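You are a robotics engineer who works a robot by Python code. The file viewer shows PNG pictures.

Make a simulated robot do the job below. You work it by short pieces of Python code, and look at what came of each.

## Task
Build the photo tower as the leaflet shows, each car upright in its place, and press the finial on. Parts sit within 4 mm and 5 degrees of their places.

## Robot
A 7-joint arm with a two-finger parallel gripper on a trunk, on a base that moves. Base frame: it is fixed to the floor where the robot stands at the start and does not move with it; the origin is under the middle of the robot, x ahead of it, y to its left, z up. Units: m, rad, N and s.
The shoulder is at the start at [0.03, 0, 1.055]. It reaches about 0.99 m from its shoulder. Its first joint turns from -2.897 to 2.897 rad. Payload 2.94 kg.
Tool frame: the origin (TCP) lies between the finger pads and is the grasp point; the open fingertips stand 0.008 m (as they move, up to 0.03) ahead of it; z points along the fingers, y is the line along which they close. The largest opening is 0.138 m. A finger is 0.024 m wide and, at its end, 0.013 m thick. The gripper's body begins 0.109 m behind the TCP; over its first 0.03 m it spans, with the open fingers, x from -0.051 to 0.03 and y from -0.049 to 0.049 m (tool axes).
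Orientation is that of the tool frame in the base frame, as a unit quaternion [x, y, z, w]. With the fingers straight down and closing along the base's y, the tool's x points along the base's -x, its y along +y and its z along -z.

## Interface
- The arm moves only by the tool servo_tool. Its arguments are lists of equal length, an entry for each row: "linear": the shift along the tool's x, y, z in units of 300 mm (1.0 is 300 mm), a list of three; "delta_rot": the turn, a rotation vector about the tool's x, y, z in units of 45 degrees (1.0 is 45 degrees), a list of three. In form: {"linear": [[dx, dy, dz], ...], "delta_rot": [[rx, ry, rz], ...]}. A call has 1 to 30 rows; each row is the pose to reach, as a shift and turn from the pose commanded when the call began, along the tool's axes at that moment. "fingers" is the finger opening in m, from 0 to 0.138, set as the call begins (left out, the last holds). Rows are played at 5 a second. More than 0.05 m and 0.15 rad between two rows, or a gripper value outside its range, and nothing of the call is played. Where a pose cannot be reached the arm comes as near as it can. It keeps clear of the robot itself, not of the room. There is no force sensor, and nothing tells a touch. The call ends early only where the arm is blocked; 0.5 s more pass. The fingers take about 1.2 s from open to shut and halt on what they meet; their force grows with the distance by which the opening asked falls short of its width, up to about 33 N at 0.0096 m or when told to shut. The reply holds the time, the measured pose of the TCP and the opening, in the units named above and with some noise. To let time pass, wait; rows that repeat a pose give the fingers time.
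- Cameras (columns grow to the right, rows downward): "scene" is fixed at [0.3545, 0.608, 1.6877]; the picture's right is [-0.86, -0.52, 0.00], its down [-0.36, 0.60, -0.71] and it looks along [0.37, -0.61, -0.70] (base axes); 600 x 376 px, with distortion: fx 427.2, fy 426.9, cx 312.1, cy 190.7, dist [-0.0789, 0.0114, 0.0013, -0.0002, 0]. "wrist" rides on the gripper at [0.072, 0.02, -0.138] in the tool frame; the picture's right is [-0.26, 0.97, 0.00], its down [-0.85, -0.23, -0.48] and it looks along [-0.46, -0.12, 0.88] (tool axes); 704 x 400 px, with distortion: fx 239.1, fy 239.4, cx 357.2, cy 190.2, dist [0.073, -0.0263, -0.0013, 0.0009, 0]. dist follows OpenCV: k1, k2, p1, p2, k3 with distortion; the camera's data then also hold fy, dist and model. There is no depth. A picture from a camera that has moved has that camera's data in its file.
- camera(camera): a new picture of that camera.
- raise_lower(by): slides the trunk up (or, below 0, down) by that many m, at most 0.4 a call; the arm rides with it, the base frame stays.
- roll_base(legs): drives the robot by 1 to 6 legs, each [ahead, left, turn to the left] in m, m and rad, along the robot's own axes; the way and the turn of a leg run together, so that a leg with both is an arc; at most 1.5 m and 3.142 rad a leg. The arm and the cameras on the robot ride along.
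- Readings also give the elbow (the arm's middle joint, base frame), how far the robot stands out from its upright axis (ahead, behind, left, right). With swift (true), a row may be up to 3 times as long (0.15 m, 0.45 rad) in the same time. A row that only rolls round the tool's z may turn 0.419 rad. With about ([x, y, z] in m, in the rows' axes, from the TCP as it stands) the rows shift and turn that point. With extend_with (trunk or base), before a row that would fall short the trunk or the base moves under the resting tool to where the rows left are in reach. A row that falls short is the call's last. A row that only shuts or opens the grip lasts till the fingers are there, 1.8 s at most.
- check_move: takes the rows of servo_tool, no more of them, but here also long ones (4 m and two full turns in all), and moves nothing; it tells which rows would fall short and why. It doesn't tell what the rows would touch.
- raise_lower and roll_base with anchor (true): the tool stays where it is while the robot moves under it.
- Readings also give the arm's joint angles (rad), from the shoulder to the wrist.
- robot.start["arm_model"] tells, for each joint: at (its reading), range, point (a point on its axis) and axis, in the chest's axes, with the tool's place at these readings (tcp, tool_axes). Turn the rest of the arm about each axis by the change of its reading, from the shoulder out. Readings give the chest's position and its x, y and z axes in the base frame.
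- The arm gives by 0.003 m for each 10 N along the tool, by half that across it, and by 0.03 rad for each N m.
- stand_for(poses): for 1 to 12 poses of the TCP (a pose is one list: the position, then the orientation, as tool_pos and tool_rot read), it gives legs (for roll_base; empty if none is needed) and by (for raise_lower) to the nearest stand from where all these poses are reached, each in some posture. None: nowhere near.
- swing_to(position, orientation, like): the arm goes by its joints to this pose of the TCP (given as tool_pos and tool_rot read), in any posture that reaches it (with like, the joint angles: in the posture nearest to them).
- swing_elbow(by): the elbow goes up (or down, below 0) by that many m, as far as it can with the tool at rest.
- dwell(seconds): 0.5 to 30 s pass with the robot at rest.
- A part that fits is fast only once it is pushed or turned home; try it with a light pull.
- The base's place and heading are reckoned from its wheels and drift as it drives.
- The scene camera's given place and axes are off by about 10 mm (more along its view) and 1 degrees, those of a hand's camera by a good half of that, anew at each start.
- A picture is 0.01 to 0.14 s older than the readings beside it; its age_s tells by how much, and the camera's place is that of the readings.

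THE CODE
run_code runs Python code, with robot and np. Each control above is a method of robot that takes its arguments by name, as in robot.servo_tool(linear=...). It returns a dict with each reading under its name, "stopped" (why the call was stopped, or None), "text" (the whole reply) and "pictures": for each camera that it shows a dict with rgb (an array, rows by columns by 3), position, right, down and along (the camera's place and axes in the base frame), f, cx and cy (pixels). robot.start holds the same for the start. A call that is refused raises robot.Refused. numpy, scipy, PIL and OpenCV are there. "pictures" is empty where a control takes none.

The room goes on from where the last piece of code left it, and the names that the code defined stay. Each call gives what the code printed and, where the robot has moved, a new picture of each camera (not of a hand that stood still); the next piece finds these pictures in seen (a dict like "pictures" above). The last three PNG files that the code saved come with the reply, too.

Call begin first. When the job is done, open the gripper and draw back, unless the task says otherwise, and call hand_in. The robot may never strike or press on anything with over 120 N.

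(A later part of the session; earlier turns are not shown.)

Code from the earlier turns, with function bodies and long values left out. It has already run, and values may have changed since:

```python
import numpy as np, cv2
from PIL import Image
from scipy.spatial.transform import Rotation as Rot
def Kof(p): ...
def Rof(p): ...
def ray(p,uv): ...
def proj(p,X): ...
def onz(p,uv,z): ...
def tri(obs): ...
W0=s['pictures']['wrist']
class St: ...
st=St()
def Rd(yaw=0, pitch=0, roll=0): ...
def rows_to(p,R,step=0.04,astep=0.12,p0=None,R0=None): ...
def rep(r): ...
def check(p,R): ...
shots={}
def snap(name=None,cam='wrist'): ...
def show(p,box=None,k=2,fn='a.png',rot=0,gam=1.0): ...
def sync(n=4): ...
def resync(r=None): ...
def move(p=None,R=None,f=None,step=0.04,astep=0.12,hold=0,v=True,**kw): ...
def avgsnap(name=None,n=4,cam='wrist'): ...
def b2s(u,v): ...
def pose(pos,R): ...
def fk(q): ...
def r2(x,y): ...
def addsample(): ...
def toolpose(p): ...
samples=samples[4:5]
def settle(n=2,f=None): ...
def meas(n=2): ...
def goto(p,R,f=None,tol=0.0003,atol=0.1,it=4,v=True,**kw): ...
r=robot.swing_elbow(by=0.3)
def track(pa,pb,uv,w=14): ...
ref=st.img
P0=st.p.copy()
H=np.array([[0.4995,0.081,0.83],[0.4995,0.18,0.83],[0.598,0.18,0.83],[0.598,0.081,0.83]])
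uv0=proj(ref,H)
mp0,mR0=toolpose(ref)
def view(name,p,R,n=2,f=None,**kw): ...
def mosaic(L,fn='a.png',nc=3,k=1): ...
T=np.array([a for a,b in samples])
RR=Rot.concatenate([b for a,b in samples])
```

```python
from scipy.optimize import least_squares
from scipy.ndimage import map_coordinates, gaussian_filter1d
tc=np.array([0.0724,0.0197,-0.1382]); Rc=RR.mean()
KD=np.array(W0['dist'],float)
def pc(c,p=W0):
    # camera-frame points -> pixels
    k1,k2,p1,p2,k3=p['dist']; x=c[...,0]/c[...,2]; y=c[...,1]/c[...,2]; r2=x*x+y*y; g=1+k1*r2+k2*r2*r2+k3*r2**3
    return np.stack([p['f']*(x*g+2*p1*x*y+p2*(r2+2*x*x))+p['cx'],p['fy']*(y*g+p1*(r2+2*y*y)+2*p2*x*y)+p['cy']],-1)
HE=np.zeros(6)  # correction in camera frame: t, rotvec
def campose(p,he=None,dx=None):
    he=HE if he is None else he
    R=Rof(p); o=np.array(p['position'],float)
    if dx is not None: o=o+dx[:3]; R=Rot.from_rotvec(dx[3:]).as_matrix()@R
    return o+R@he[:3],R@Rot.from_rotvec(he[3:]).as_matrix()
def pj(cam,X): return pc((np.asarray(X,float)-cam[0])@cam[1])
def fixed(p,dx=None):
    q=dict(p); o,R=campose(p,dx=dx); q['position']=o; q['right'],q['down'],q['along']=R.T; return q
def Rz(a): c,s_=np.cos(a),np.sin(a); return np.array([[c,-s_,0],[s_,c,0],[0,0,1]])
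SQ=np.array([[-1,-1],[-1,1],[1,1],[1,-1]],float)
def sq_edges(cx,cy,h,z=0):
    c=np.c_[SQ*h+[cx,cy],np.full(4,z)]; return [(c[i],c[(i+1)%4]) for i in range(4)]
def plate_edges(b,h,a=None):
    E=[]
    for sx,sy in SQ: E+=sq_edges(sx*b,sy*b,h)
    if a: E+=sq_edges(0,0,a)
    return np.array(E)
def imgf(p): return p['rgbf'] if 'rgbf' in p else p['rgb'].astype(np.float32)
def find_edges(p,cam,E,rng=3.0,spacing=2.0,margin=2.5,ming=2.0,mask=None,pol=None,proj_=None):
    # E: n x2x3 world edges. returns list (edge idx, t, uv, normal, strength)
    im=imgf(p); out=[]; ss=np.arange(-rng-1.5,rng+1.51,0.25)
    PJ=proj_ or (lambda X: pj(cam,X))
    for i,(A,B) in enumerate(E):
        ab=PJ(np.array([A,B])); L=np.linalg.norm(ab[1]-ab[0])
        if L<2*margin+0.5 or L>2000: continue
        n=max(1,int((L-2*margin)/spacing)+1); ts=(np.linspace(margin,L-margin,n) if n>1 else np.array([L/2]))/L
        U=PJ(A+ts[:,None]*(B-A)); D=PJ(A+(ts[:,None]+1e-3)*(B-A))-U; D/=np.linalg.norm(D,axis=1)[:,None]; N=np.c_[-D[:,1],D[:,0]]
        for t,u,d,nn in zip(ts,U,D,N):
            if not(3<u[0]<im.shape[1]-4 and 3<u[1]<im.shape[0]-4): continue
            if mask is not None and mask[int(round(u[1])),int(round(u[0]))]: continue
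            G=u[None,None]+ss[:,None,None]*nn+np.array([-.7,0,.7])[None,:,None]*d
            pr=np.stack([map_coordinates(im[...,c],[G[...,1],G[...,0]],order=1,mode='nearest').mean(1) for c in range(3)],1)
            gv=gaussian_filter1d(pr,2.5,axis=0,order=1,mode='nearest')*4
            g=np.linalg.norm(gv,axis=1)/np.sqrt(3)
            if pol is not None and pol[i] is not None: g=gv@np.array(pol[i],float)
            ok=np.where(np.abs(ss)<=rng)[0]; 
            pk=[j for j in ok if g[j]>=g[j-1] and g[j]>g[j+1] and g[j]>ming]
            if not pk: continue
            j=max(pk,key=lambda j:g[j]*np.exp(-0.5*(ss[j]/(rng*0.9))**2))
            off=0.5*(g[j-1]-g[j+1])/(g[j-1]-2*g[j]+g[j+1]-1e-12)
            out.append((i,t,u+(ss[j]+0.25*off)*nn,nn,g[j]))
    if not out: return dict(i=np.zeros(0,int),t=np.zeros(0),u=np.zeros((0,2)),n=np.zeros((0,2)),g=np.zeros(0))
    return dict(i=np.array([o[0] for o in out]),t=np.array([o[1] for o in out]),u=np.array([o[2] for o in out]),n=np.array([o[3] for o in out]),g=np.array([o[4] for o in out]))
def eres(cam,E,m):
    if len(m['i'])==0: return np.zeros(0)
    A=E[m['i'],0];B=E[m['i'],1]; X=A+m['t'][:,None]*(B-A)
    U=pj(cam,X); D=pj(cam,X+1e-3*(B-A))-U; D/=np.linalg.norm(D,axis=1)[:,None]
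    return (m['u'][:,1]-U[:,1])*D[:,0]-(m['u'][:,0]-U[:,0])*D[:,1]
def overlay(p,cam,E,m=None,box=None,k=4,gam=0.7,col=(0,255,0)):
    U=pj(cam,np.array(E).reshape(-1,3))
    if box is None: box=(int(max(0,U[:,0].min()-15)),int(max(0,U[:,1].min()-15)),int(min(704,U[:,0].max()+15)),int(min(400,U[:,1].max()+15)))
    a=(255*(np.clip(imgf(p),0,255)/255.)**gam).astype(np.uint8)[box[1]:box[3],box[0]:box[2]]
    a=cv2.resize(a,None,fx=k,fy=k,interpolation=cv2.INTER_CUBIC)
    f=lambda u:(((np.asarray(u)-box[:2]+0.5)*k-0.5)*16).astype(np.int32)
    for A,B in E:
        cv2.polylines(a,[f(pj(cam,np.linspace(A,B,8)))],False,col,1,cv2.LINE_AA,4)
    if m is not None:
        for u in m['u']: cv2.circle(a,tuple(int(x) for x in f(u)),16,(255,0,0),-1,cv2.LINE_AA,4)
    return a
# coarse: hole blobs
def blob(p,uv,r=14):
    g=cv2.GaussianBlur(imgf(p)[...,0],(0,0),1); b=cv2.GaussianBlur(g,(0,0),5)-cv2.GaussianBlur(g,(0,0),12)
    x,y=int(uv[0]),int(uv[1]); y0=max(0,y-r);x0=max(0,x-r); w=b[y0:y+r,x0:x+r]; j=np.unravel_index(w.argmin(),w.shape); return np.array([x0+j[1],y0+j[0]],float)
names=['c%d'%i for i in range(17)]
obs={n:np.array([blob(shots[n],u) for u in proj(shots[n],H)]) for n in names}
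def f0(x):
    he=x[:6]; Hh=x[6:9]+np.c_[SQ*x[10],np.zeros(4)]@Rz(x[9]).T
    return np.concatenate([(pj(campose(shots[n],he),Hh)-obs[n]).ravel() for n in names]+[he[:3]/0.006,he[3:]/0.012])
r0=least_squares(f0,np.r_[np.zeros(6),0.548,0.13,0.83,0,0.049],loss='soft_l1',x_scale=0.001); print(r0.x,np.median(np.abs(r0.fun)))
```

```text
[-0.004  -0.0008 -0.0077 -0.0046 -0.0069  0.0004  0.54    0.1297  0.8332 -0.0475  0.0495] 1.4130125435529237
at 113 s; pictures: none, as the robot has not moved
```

```python
def plateE(x,outer=True):
    return plate_edges(x[4],x[5],x[6] if outer else None)@Rz(x[3]).T+x[:3]
HE=r0.x[:6].copy(); PX=np.r_[r0.x[6:11],0.009,0.069]
DX={n:np.zeros(6) for n in names}
SIG=np.r_[[0.0007]*3,[0.0012]*3]
from scipy.sparse import lil_matrix
def calib(names,rng,outer=True):
    global HE,PX
    M={n:find_edges(shots[n],campose(shots[n],HE,DX[n]),plateE(PX,outer),rng=rng,mask=fmask) for n in names}
    def f(x):
        E=plateE(x[6:13],outer); o=[]
        for j,n in enumerate(names):
            dx=x[13+6*j:19+6*j]; e=eres(campose(shots[n],x[:6],dx),E,M[n]); w=np.where(M[n]['i']<16,1/0.35,1/0.8)
            e=e*w; o+=[np.sign(e)*np.sqrt(2*(np.sqrt(1+e*e)-1)),dx/SIG]
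        return np.concatenate(o+[x[:3]/0.006,x[3:6]/0.012,[(x[12]-0.069)/0.01]])
    r=least_squares(f,np.r_[HE,PX,np.concatenate([DX[n] for n in names])],x_scale=0.001)
    HE=r.x[:6];PX=r.x[6:13]
    for j,n in enumerate(names): DX[n]=r.x[13+6*j:19+6*j]
    C=np.linalg.inv(r.jac.T@r.jac); print('HE',HE*1000,'+-',np.sqrt(np.diag(C))[:6]*1000); print('PX',PX*1000,'+-',np.sqrt(np.diag(C))[6:13]*1000)
    return M
# mask of open fingers and body
fm=np.zeros((400,704),np.uint8)
cv2.fillPoly(fm,[np.array([(272,191),(288,222),(246,312),(266,360),(215,380),(160,300),(190,272),(215,228),(240,218),(256,197)]),np.array([(467,142),(494,138),(515,152),(552,153),(575,190),(644,192),(640,250),(605,322),(528,326),(550,255),(500,212),(468,180)]),np.array([(150,400),(170,378),(265,346),(490,313),(620,314),(704,390),(704,400)])],1)
fmask=fm>0
for rng in (4,2.5,1.5): M=calib(names,rng)
for n in names:
    e=eres(campose(shots[n],HE,DX[n]),plateE(PX),M[n]); print(n,len(e),np.round(np.sqrt(np.mean(e**2)),2),np.round(DX[n]*1000,1))
mosaic([overlay(shots[n],campose(shots[n],HE,DX[n]),plateE(PX),M[n],k=3) for n in ('c5','c7','c11','c15')],nc=2)
```

```text
HE [-7.7102 -0.4522 -6.7142 -1.2607  0.2404  2.3108] +- [0.3279 0.5434 1.3224 0.6237 1.6971 2.7829]
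PX [538.6033 129.1431 832.4243 -56.362   49.5062   9.1656  69.9331] +- [0.2012 0.1934 1.1954 3.175  0.3311 0.0617 0.4677]
HE [-9.1009 -1.7639 -5.2194 -6.9008  5.0415  1.7119] +- [0.3127 0.5364 1.3117 0.5163 1.6096 2.6503]
PX [538.4279 128.8705 833.3676 -56.1995  49.0478   9.1461  69.2757] +- [0.1997 0.1919 1.1896 3.0305 0.3273 0.0613 0.4623]
HE [-9.1968 -2.0249 -5.1941 -7.6969  5.249   1.3073] +- [0.3113 0.5358 1.311  0.5052 1.6035 2.6486]
PX [538.2939 128.8523 833.3538 -56.0607  49.0436   9.1454  69.2605] +- [0.1997 0.1915 1.1898 3.0283 0.3271 0.0613 0.462 ]
c0 462 0.16 [-0.  -0.8  0.1 -0.9 -0.2 -0.1]
c1 430 0.26 [ 0.5  0.2 -0.1  0.   0.3  0.2]
c2 431 0.18 [ 0.2 -0.3  0.2  0.6  0.2  1.7]
c3 409 0.16 [ 0.6 -0.2  0.3  0.5 -0.   0.5]
c4 454 0.15 [ 0.8 -0.7 -0.4 -1.  -0.3  0.2]
c5 542 0.17 [-0.1 -1.   1.1 -0.6  0.1 -0. ]
c6 472 0.18 [-0.1  0.4 -0.6  0.7 -0.7  0.9]
c7 378 0.13 [-0.5  0.5  0.4  0.6  1.1 -1.2]
c8 417 0.15 [-0.2  0.3 -0.5  0.5  0.2  0.9]
c9 425 0.25 [ 0.   0.6 -0.7  0.4  0.5  1.2]
c10 473 0.17 [ 0.3 -0.3  1.5  0.2 -0.6 -1.6]
c11 480 0.22 [0.7 0.8 1.6 0.5 0.1 0.5]
c12 334 0.13 [ 0.1  0.3  0.2  0.1 -0.1 -0.4]
c13 477 0.22 [-0.9  0.1 -0.8  0.8  1.1  0.3]
c14 477 0.18 [ 0.8  0.1 -0.7 -0.4  0.2 -0.6]
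c15 398 0.79 [-0.1 -0.6 -0.5  2.2 -1.3 -2.3]
c16 349 0.3 [-1.9  0.6 -0.8 -0.7  1.1  0.1]
at 113 s; pictures: a.png
```

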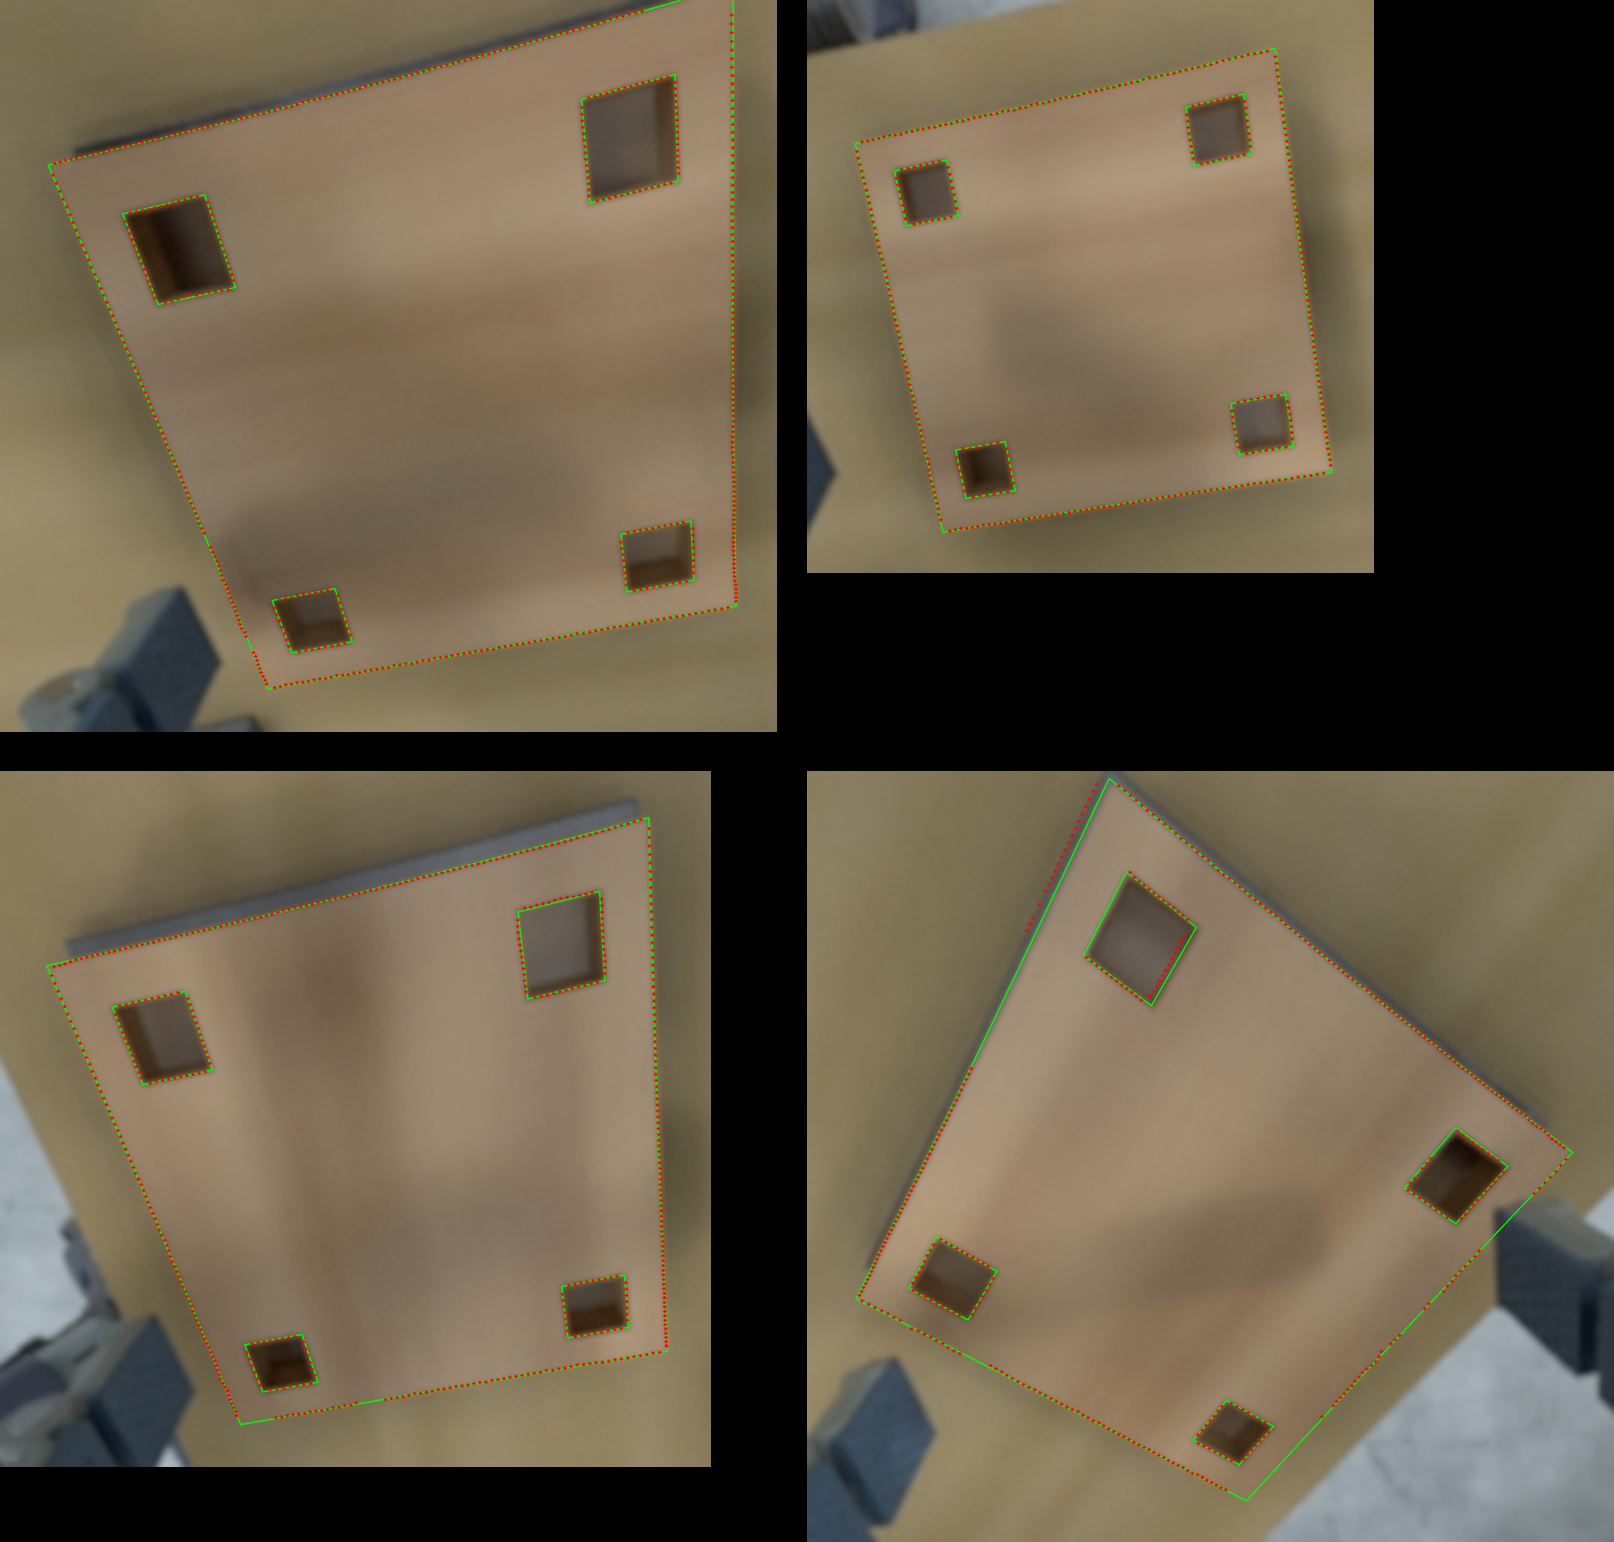

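```python
view('c17',[0.55,0.02,0.97],Rd(0))
view('c18',[0.56,0.26,0.97],Rd(0))
view('c19',[0.46,0.128,0.94],Rd(0))
view('c20',[0.60,0.128,1.10],Rd(0))
view('c21',[0.55,-0.10,1.06],Rd(0))
view('c22',[0.55,-0.02,1.0],Rd(90,20))
move([0.55,0.05,1.0],Rd(0))
for i in range(17,23):
    n='c%d'%i; names.append(n); DX[n]=np.zeros(6)
DX['c15']*=0
for rng in (3,2,1.5): M=calib(names,rng)
rows=[]
for n in names:
    p=shots[n]; e=eres(campose(p,HE,DX[n]),plateE(PX),M[n])
    tp_cam,Rt=toolpose(p); tv=p['position']+DX[n][:3]-(Rot.from_rotvec(DX[n][3:])*Rt).apply(tc)
    o=f"{n} {len(e)} {np.sqrt(np.mean(e**2)):.2f} cam-vis {np.round((tp_cam-tv)*1000,1)} tp-vis {np.round((p['tp']-tv)*1000,1)}"
    if 'q' in p:
        t,R,_=fk(p['q']); tf=Rz(0.0106)@t+[0.093,-0.2204,1.0552]; o+=f" fk-vis {np.round((tf-tv)*1000,1)} {p['chest']}"
    print(o)
```

```text
t=130.2 pos=[0.5511, 0.0492, 0.9981] err_mm=[ 1.1 -0.8 -1.9] aerr_deg=[-0.11  0.   -0.11] w=0.1381 stop=None
HE [-9.4718 -1.7175 -6.48   -7.3419  6.1218  1.0625] +- [0.2508 0.5072 0.9185 0.4525 1.0627 1.7142]
PX [538.0459 128.807  833.2033 -55.5626  49.3625   9.1977  69.7274] +- [0.1782 0.1788 0.9658 1.9551 0.087  0.0172 0.1229]
HE [-9.4499 -1.8295 -6.4781 -7.6985  6.0744  0.9439] +- [0.2507 0.5074 0.9187 0.4527 1.0623 1.7135]
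PX [538.018  128.8258 833.1455 -55.4825  49.3675   9.1978  69.7305] +- [0.1782 0.1788 0.9661 1.9544 0.0871 0.0172 0.123 ]
HE [-9.4555 -1.8275 -6.46   -7.6756  6.0883  0.9578] +- [0.2507 0.5074 0.9186 0.4526 1.0622 1.7135]
PX [538.0172 128.8288 833.1445 -55.4792  49.3637   9.1971  69.7236] +- [0.1782 0.1788 0.9661 1.9544 0.087  0.0172 0.1229]
c0 462 0.16 cam-vis [ 0.2  0.9 -0.1] tp-vis [0.2 0.5 0.5]
c1 430 0.25 cam-vis [-0.1 -0.1  0.2] tp-vis [-0.5  0.6  0.5]
c2 431 0.18 cam-vis [-0.1  0.3 -0.1] tp-vis [-0.1 -2.2  0.1]
c3 409 0.16 cam-vis [-0.4  0.2 -0.2] tp-vis [ 0.2 -0.1  1. ]
c4 453 0.15 cam-vis [-0.6  0.8  0.4] tp-vis [ 0.8 -0.   0.7] fk-vis [0.2 0.2 0.4] [ 0.0936 -0.2206  1.0557]
c5 542 0.17 cam-vis [ 0.3  1.1 -0.8] tp-vis [ 1.   0.7 -0.2] fk-vis [-0.1 -0.  -0.4] [ 0.0937 -0.2206  1.0557]
c6 472 0.19 cam-vis [ 0.1 -0.6  0.7] tp-vis [ 0.7 -1.3  1.5] fk-vis [ 0.5 -0.2 -0.3] [ 0.0936 -0.2206  1.0557]
c7 378 0.13 cam-vis [ 1.  -0.5 -0.4] tp-vis [ 0.   0.1 -0.6] fk-vis [ 0.9 -0.6  0.1] [ 0.0936 -0.2206  1.0554]
c8 417 0.14 cam-vis [ 0.5 -0.5  0.5] tp-vis [ 1.2 -0.1 -0.2] fk-vis [ 0.3 -0.1 -0.2] [ 0.0936 -0.2206  1.0554]
c9 425 0.25 cam-vis [ 0.2 -0.6  0.7] tp-vis [ 0.8  0.2 -0.9] fk-vis [ 0.3 -0.6  0. ] [ 0.0936 -0.2206  1.0554]
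c10 473 0.18 cam-vis [-0.1  0.3 -1.3] tp-vis [ 0.6 -0.4  0.3] fk-vis [ 0.3 -0.2 -0.2] [ 0.0936 -0.2206  1.0552]
c11 480 0.22 cam-vis [-0.5 -0.8 -1.4] tp-vis [ 0.4 -0.2 -0.1] fk-vis [ 0.5 -0.1  0.3] [ 0.0936 -0.2206  1.0552]
c12 334 0.13 cam-vis [ 0.2 -0.3 -0.6] tp-vis [ 0.7 -0.2 -0.3] fk-vis [ 0.4 -1.  -0.4] [ 0.0936 -0.2206  1.0552]
c13 477 0.23 cam-vis [ 1.2 -0.3  1. ] tp-vis [ 1.  -0.1 -0.2] fk-vis [0.1 0.4 0.4] [ 0.0936 -0.2206  1.0551]
c14 477 0.18 cam-vis [-0.6 -0.1  0.9] tp-vis [0.3 0.1 1.1] fk-vis [-0.7  0.8 -0.1] [ 0.0936 -0.2206  1.0556]
c15 436 0.23 cam-vis [-0.4  0.3  0.4] tp-vis [ 0.6 -0.5  0.2] fk-vis [ 0.2 -0.7 -0.1] [ 0.0936 -0.2206  1.0559]
c16 352 0.32 cam-vis [ 2.3 -0.5  1. ] tp-vis [3.9 0.3 0.5] fk-vis [ 3.4 -1.4 -0.8] [ 0.0936 -0.2206  1.0555]
c17 335 0.43 cam-vis [-0.2  0.3 -0.7] tp-vis [ 0.  -0.9  0.3] fk-vis [ 1.1 -1.8 -0. ] [ 0.0936 -0.2206  1.0558]
c18 320 0.17 cam-vis [-1.1  0.3 -0.5] tp-vis [-0.2 -0.3  0. ] fk-vis [ 0.1 -0.1 -1.7] [ 0.092  -0.2209  1.0565]
c19 292 0.13 cam-vis [-0.7  0.1 -0.3] tp-vis [0.2 0.1 1.2] fk-vis [ 0.2 -0.9 -1.1] [ 0.092  -0.2209  1.0565]
c20 259 0.15 cam-vis [ 0.1 -0.2 -0.6] tp-vis [ 1.7 -0.6  1.1] fk-vis [ 0.3 -0.  -0.6] [ 0.092  -0.2209  1.0561]
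c21 251 0.18 cam-vis [-0.4 -0.5  0.7] tp-vis [ 0.8 -1.3  1.3] fk-vis [ 1.3 -0.2  0.5] [ 0.0921 -0.2209  1.0561]
c22 171 0.19 cam-vis [-0.3  0.5  0.4] tp-vis [-0.7 -0.8  1.5] fk-vis [ 0.3 -0.4 -0.5] [ 0.0938 -0.2208  1.0549]
at 130 s; pictures: scene, wrist
```

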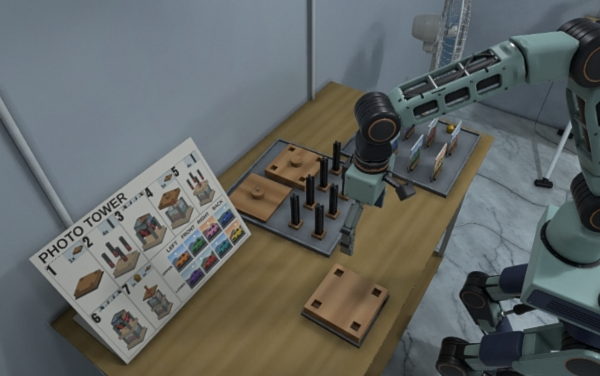

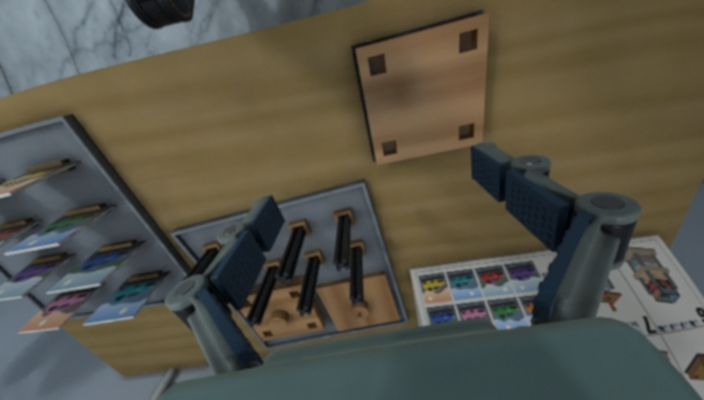

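```python
def refit_dx(p,Efun,rngs=(4,2.5,1.5),mask=fmask,dx=None,sig=SIG,w=1/0.35):
    dx=np.zeros(6) if dx is None else dx
    for rng in rngs:
        m=find_edges(p,campose(p,None,dx),Efun,rng=rng,mask=mask)
        def f(d):
            e=eres(campose(p,None,d),Efun,m)*w; return np.r_[np.sign(e)*np.sqrt(2*(np.sqrt(1+e*e)-1)),d/sig]
        dx=least_squares(f,dx,x_scale=0.001).x
    return dx,m
for n in ('c16','c17'):
    DX[n],m=refit_dx(shots[n],plateE(PX,False),rngs=(5,3,2)); print(n,DX[n]*1000)
for rng in (1.5,1.5): M=calib(names,rng)
A=[]
for n in names:
    p=shots[n]; e=eres(campose(p,HE,DX[n]),plateE(PX),M[n])
    tp_cam,Rt=toolpose(p); Rv=Rot.from_rotvec(DX[n][3:])*Rt; tv=p['position']+DX[n][:3]-Rv.apply(tc)
    if 'q' in p:
        t,R,_=fk(p['q']); tf=Rz(0.0106)@t+[0.093,-0.2204,1.0555]; Rf=Rot.from_matrix(Rz(0.0106)@R)
        A.append(np.r_[tp_cam-tv,p['tp']-tv,tf-tv,(Rt*Rv.inv()).as_rotvec(),(Rot.from_quat(p['tq'])*Rv.inv()).as_rotvec(),(Rf*Rv.inv()).as_rotvec(),Rv.inv().apply(p['tp']-tv),Rv.inv().apply(tf-tv),(Rv.inv()*Rf).as_rotvec()])
    print(n,len(e),round(float(np.sqrt(np.mean(e**2))),2),end='; ')
A=np.array(A)*1000; print(); print(A.mean(0).reshape(-1,3)); print(A.std(0).reshape(-1,3))
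view('p0',[0.72,-0.01,0.96],Rd(0),n=3)
view('p1',[0.77,-0.09,0.955],Rd(0),n=3)
show(shots['p0'],(220,40,520,260),k=5,fn='a.png',gam=0.55);show(shots['p1'],(150,0,550,260),k=4,fn='b.png',gam=0.55)
```

```text
c16 [ 1.2209  0.125  -1.1069  0.7842 -1.0119  2.0009]
c17 [ 0.178  -0.4178  1.006   0.1878  0.1228 -1.4449]
HE [-9.4357 -2.1682 -6.5317 -7.647   5.8469  0.7758] +- [0.25   0.5068 0.9187 0.4461 1.0593 1.7138]
PX [537.6966 128.8695 832.9749 -55.5281  49.3798   9.1978  69.7397] +- [0.178  0.1788 0.9661 1.9546 0.0871 0.0172 0.1229]
HE [-9.4346 -2.1701 -6.5354 -7.6562  5.844   0.776 ] +- [0.25   0.5068 0.9187 0.4461 1.0593 1.7138]
PX [537.6964 128.8692 832.9746 -55.5311  49.3806   9.198   69.7412] +- [0.178  0.1788 0.9661 1.9546 0.0871 0.0172 0.123 ]
c0 462 0.16; c1 430 0.26; c2 431 0.18; c3 409 0.16; c4 453 0.15; c5 542 0.17; c6 472 0.19; c7 378 0.13; c8 417 0.14; c9 425 0.25; c10 472 0.17; c11 480 0.22; c12 334 0.13; c13 477 0.22; c14 477 0.18; c15 436 0.23; c16 470 0.19; c17 332 0.4; c18 320 0.17; c19 291 0.13; c20 259 0.15; c21 251 0.18; c22 171 0.19; 
[[-0.0154 -0.0678  0.0044]
 [ 0.6585 -0.2807  0.3772]
 [ 0.4212 -0.3703  0.0483]
 [-0.1565 -0.1149  0.0863]
 [-0.7059  0.9018  0.1429]
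 [-0.2086  0.0455  0.0143]
 [-0.3431 -0.1781 -0.3825]
 [-0.2159 -0.1118 -0.0524]
 [ 0.1243  0.2622 -0.0184]]
[[0.5616 0.4909 0.7635]
 [0.5124 0.5565 0.6695]
 [0.4023 0.5428 0.5204]
 [0.5759 0.5945 0.8288]
 [1.3803 1.134  1.2624]
 [0.8039 1.0327 1.063 ]
 [0.7382 0.6372 0.6547]
 [0.5626 0.6188 0.5318]
 [0.777  0.991  1.1036]]
at 134 s; pictures: scene, wrist, a.png, b.png
```

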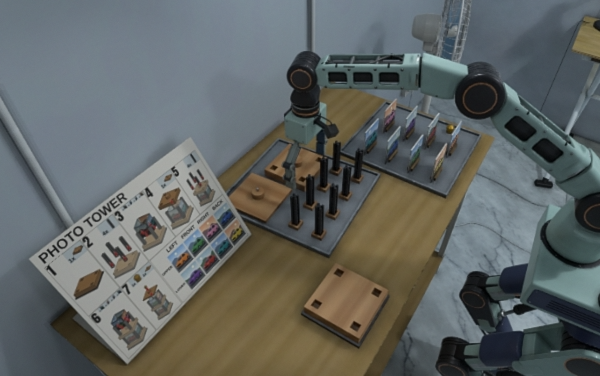

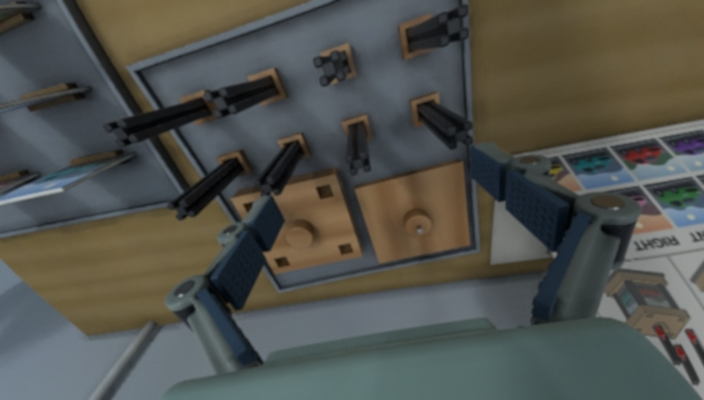

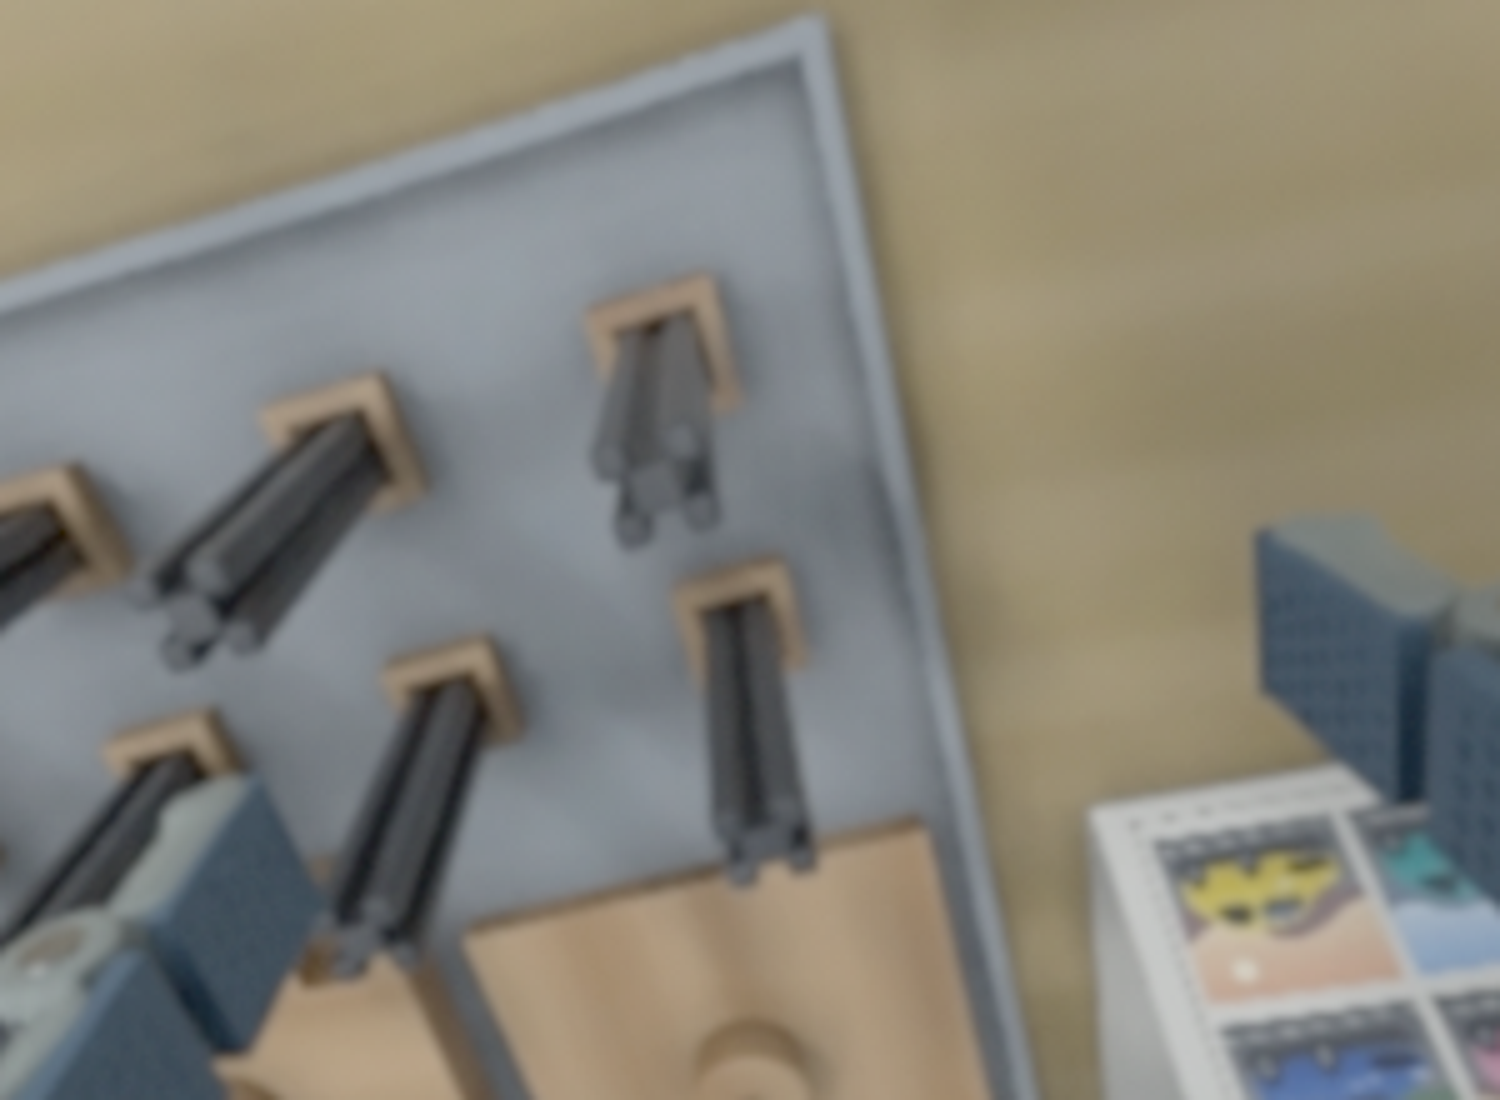

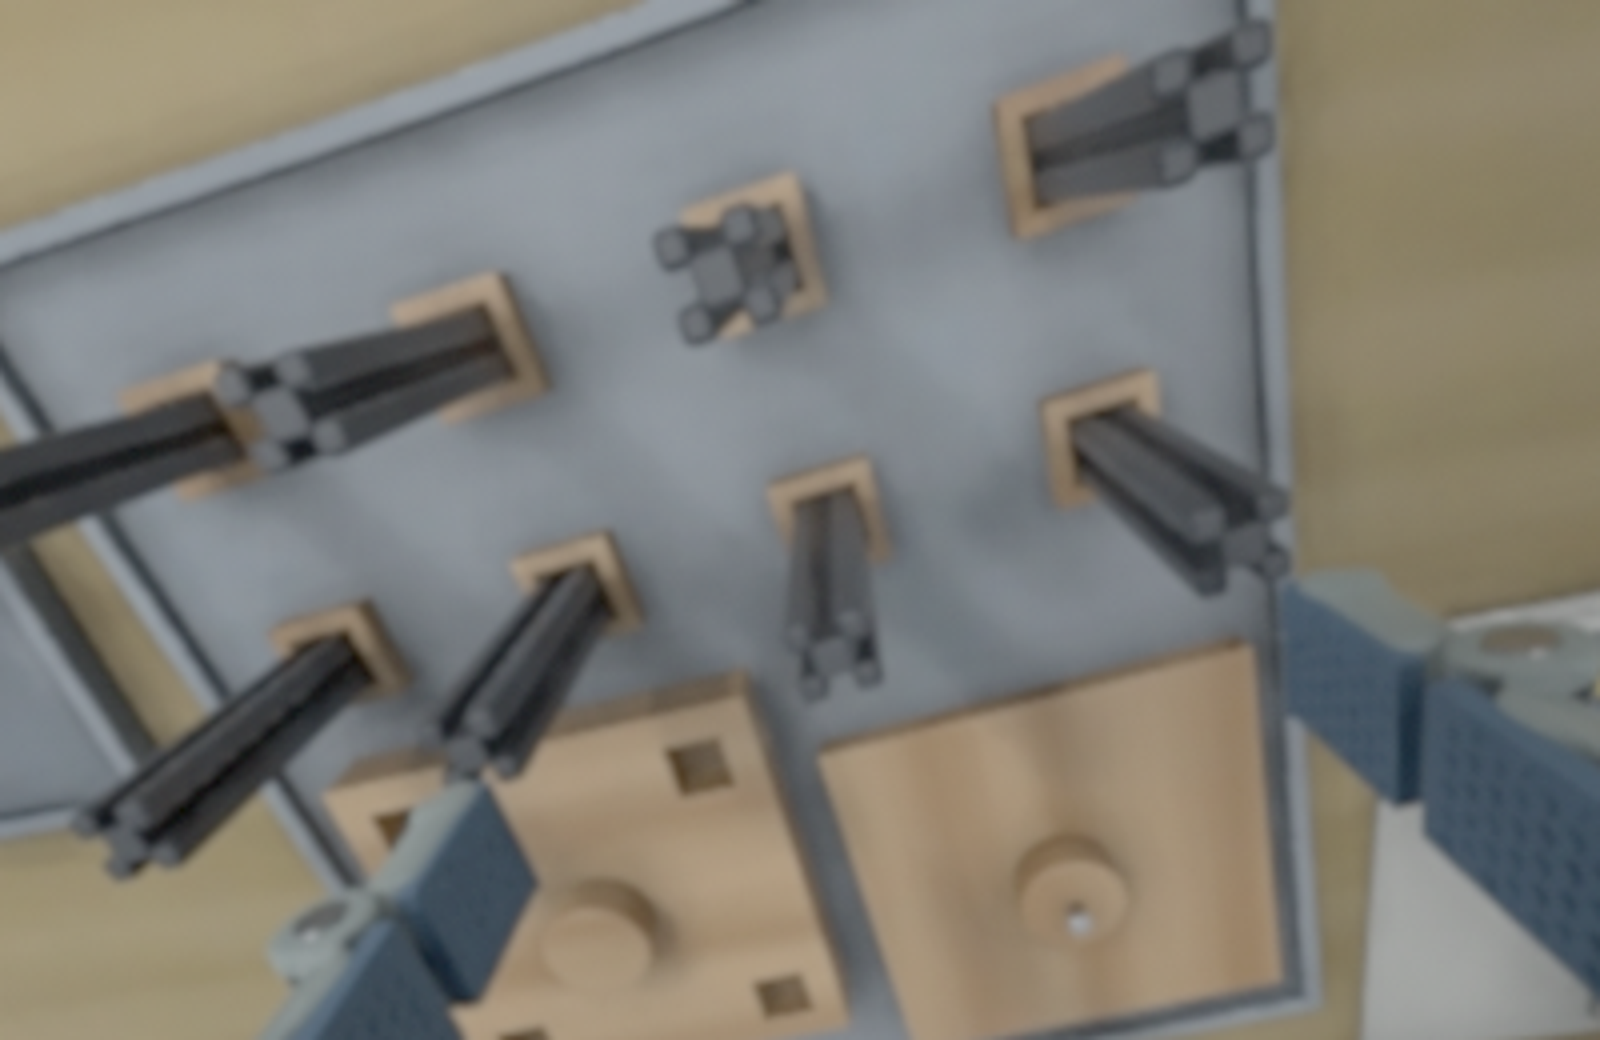

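```python
def cu(x,y,box,k): return (box[0]+(x+0.5)/k-0.5,box[1]+(y+0.5)/k-0.5)
a,b=fixed(shots['p0']),fixed(shots['p1'])
A_=lambda x,y:(a,cu(x,y,(220,40),5)); B_=lambda x,y:(b,cu(x,y,(150,0),4))
print('n1 top',tri([A_(657,483),B_(1213,100)]))
print('n2 top',tri([A_(194,612),B_(716,275)]))
print('f1 top',tri([A_(768,838),B_(1245,547)]))
print('f2 top',tri([A_(367,935),B_(831,655)]))
print('n1 tips',[tri([A_(*u),B_(*v)])[0] for u,v in [((608,458),(1168,75)),((683,440),(1250,42)),((702,507),(1252,132)),((632,524),(1176,160))]])
print('n1 holder',[tri([A_(*u),B_(*v)]) for u,v in [((586,315),(1000,102)),((712,277),(1122,57))]])
print('n2 holder',[tri([A_(*u),B_(*v)]) for u,v in [((260,412),(680,212)),((380,375),(795,173)),((420,492),(825,305))]])
print('f1 holder',[tri([A_(*u),B_(*v)]) for u,v in [((675,592),(1043,404)),((783,563),(1155,371))]])
print('roof',tri([A_(920,825),B_(1254,647)]),tri([A_(465,938),B_(819,757)]))
print('tray',tri([A_(822,14),(fixed(shots['c4']),(311,216))]))
```

```text
n1 top (array([ 0.6911, -0.0184,  0.9144]), [0.0006, 0.0006])
n2 top (array([ 0.6928, -0.0997,  0.9139]), [0.0004, 0.0004])
f1 top (array([ 0.7633, -0.0164,  0.9128]), [0.0, 0.0])
f2 top (array([ 0.7645, -0.0988,  0.9121]), [0.0005, 0.0005])
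n1 tips [array([ 0.6858, -0.0248,  0.9136]), array([ 0.6856, -0.0127,  0.9143]), array([ 0.697 , -0.0125,  0.9137]), array([ 0.6971, -0.0242,  0.9133])]
n1 holder [(array([ 0.6777, -0.0334,  0.8132]), [0.0004, 0.0004]), (array([ 0.6773, -0.0038,  0.8114]), [0.0008, 0.0008])]
n2 holder [(array([ 0.6788, -0.115 ,  0.8124]), [0.0006, 0.0006]), (array([ 0.6783, -0.0847,  0.8109]), [0.0005, 0.0005]), (array([ 0.7075, -0.0855,  0.8108]), [0.0004, 0.0004])]
f1 holder [(array([ 0.7487, -0.0321,  0.8089]), [0.0009, 0.0009]), (array([ 0.7473, -0.0027,  0.8131]), [0.0003, 0.0003])]
roof (array([0.8343, 0.0181, 0.815 ]), [0.0008, 0.0008]) (array([ 0.8398, -0.1229,  0.8108]), [0.0004, 0.0004])
tray (array([0.6361, 0.0344, 0.7779]), [0.0005, 0.0005])
at 134 s; pictures: none, as the robot has not moved
```

```python
move([0.70,-0.05,1.0],Rd(0),v=False)
move([0.62,0.27,0.97],Rd(0),v=False)
def grip(f,n=4):
    r=settle(n,f=f); return r['gripper_width']
for f in (0.138,0.06,0.04,0.017,0.003):
    w=grip(f,7); q=avgsnap('g%d'%round(f*1000),2); q['w']=st.last['gripper_width']; print(f,w)
# true camera in tool frame
def camtool():
    R=Rc.as_matrix(); return tc+R@HE[:3],R@Rot.from_rotvec(HE[3:]).as_matrix()
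CT=camtool(); print(CT)
TC=dict(W0); TC['position']=CT[0]; TC['right'],TC['down'],TC['along']=CT[1].T
def onplane(p,uv,ax,val):
    o,d=ray(p,uv); return o+d*(val-o[ax])/d[ax]
bx=(230,90,530,350)
mosaic([ (255*(shots[n]['rgbf'][bx[1]:bx[3],bx[0]:bx[2]]/255)**0.6).astype(np.uint8) for n in ('g60','g40','g17','g3')],nc=2,k=3)
for uv in [(471.5,146.5),(472.5,178),(503,201),(505,167)]: print(onplane(TC,uv,1,0.069))
for uv in [(271.5,196),(284,220.5),(267,250),(250,223)]: print(onplane(TC,uv,1,-0.069))
```

```text
STOPPED/SHORT t=137.0 pos=[0.6256, 0.2511, 0.9699] err_mm=[  5.6 -18.9  -0.1] aerr_deg=[-0.11  0.    0.  ] w=0.1381 stop=None 
 t: 137.0
tool_pos: [0.6256, 0.2511, 0.9699]
tool_rot: [0.0, 1.0, -0.001, 0.0]
gripper_width: 0.1381
joint angles: [-0.703, 1.189, 0.319, 0.251, -0.3, 1.716, 0.792]
elbow: [0.3784, 0.0125, 1.1599]
out of reach, approached as far as the arm can: row 9 (row 9: the arm is stretched; short by 0.022 m and 0.0 rad)
joints allow a turn about the tool's z of: [2.094, -3.84]
trunk travel left (down, up): [-0.276, 0.177]
robot x, y, heading: [0.0962, -0.2182, 0.009]
stands out: [0.588, 0.283, 0.558, 0.283]
chest position: [0.0938, -0.2209, 1.0547]
chest axes: [[0.9999, 0.0105, 0.0], [-0.0105, 0.9999, 0.0002], [0.0, -0.0002, 1.0]]
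Traceback (most recent call last):
  File "code26", line 3, in <module>
    move([0.62,0.27,0.97],Rd(0),v=False)
    ~~~~^^^^^^^^^^^^^^^^^^^^^^^^^^^^^^^^
  File "code6", line 18, in move
    print('STOPPED/SHORT',rep(r),'\n',r['text']); resync(r); raise RuntimeError('move short')
                                                             ^^^^^^^^^^^^^^^^^^^^^^^^^^^^^^^^
RuntimeError: move short
at 137 s; pictures: scene, wrist
```

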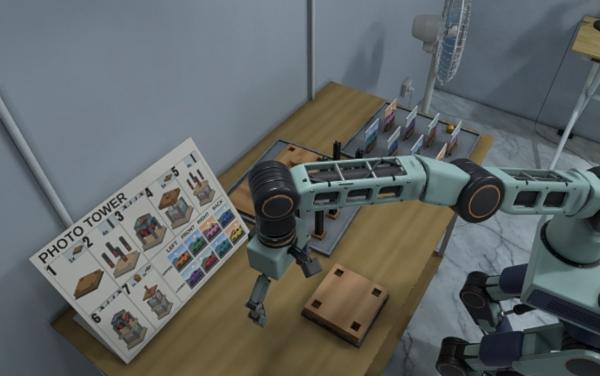

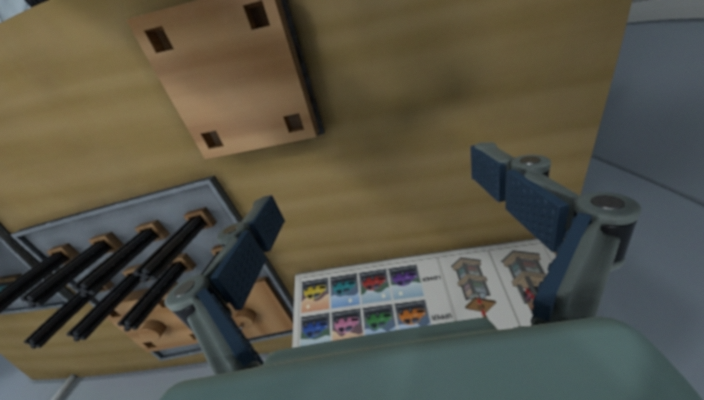

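```python
move([0.56,0.20,0.92],Rd(0),v=False)
r=robot.raise_lower(by=0.13); print(r['text']); st.last=r
st.p,st.R=meas()
move([0.56,0.28,0.95],Rd(0),v=False)
def grip(f,n=4):
    r=settle(n,f=f); return r['gripper_width']
for f in (0.138,0.06,0.04,0.017,0.003):
    w=grip(f,7); q=avgsnap('g%d'%round(f*1000),2); q['w']=st.last['gripper_width']; print(f,w)
def camtool():
    R=Rc.as_matrix(); return tc+R@HE[:3],R@Rot.from_rotvec(HE[3:]).as_matrix()
CT=camtool(); print(CT)
TC=dict(W0); TC['position']=CT[0]; TC['right'],TC['down'],TC['along']=CT[1].T
def onplane(p,uv,ax,val):
    o,d=ray(p,uv); return o+d*(val-o[ax])/d[ax]
bx=(230,90,530,350)
mosaic([ (255*(shots[n]['rgbf'][bx[1]:bx[3],bx[0]:bx[2]]/255)**0.6).astype(np.uint8) for n in ('g60','g40','g17','g3')],nc=2,k=3)
for uv in [(471.5,146.5),(472.5,178),(503,201),(505,167)]: print(onplane(TC,uv,1,0.069))
for uv in [(271.5,196),(284,220.5),(267,250),(250,223)]: print(onplane(TC,uv,1,-0.069))
```

```text
t: 140.4
tool_pos: [0.5603, 0.1957, 1.0483]
tool_rot: [0.0, 1.0, -0.001, 0.0]
gripper_width: 0.1381
joint angles: [-0.581, 0.761, 0.295, 1.232, -0.218, 1.182, 0.892]
elbow: [0.3447, -0.0594, 1.4221]
trunk travel left (down, up): [-0.406, 0.047]
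robot x, y, heading: [0.0962, -0.2182, 0.009]
stands out: [0.523, 0.283, 0.505, 0.283]
chest position: [0.0928, -0.2204, 1.1847]
chest axes: [[0.9999, 0.0106, 0.0001], [-0.0106, 0.9999, 0.0], [-0.0001, 0.0, 1.0]]
0.138 0.1381
0.06 0.0598
0.04 0.0396
0.017 0.0166
0.003 0.0036
(array([ 0.0797,  0.0119, -0.1429]), array([[-0.2604, -0.8451, -0.467 ],
       [ 0.9655, -0.2306, -0.1211],
       [-0.0054, -0.4824,  0.876 ]]))
[0.0128 0.069  0.0038]
[-0.0101  0.069   0.0041]
[-0.0052  0.069  -0.0333]
[ 0.0153  0.069  -0.0343]
[ 0.0118 -0.069   0.0062]
[-0.0104 -0.069   0.006 ]
[-0.0073 -0.069  -0.0288]
[ 0.0147 -0.069  -0.0294]
at 152 s; pictures: scene, wrist, a.png
```

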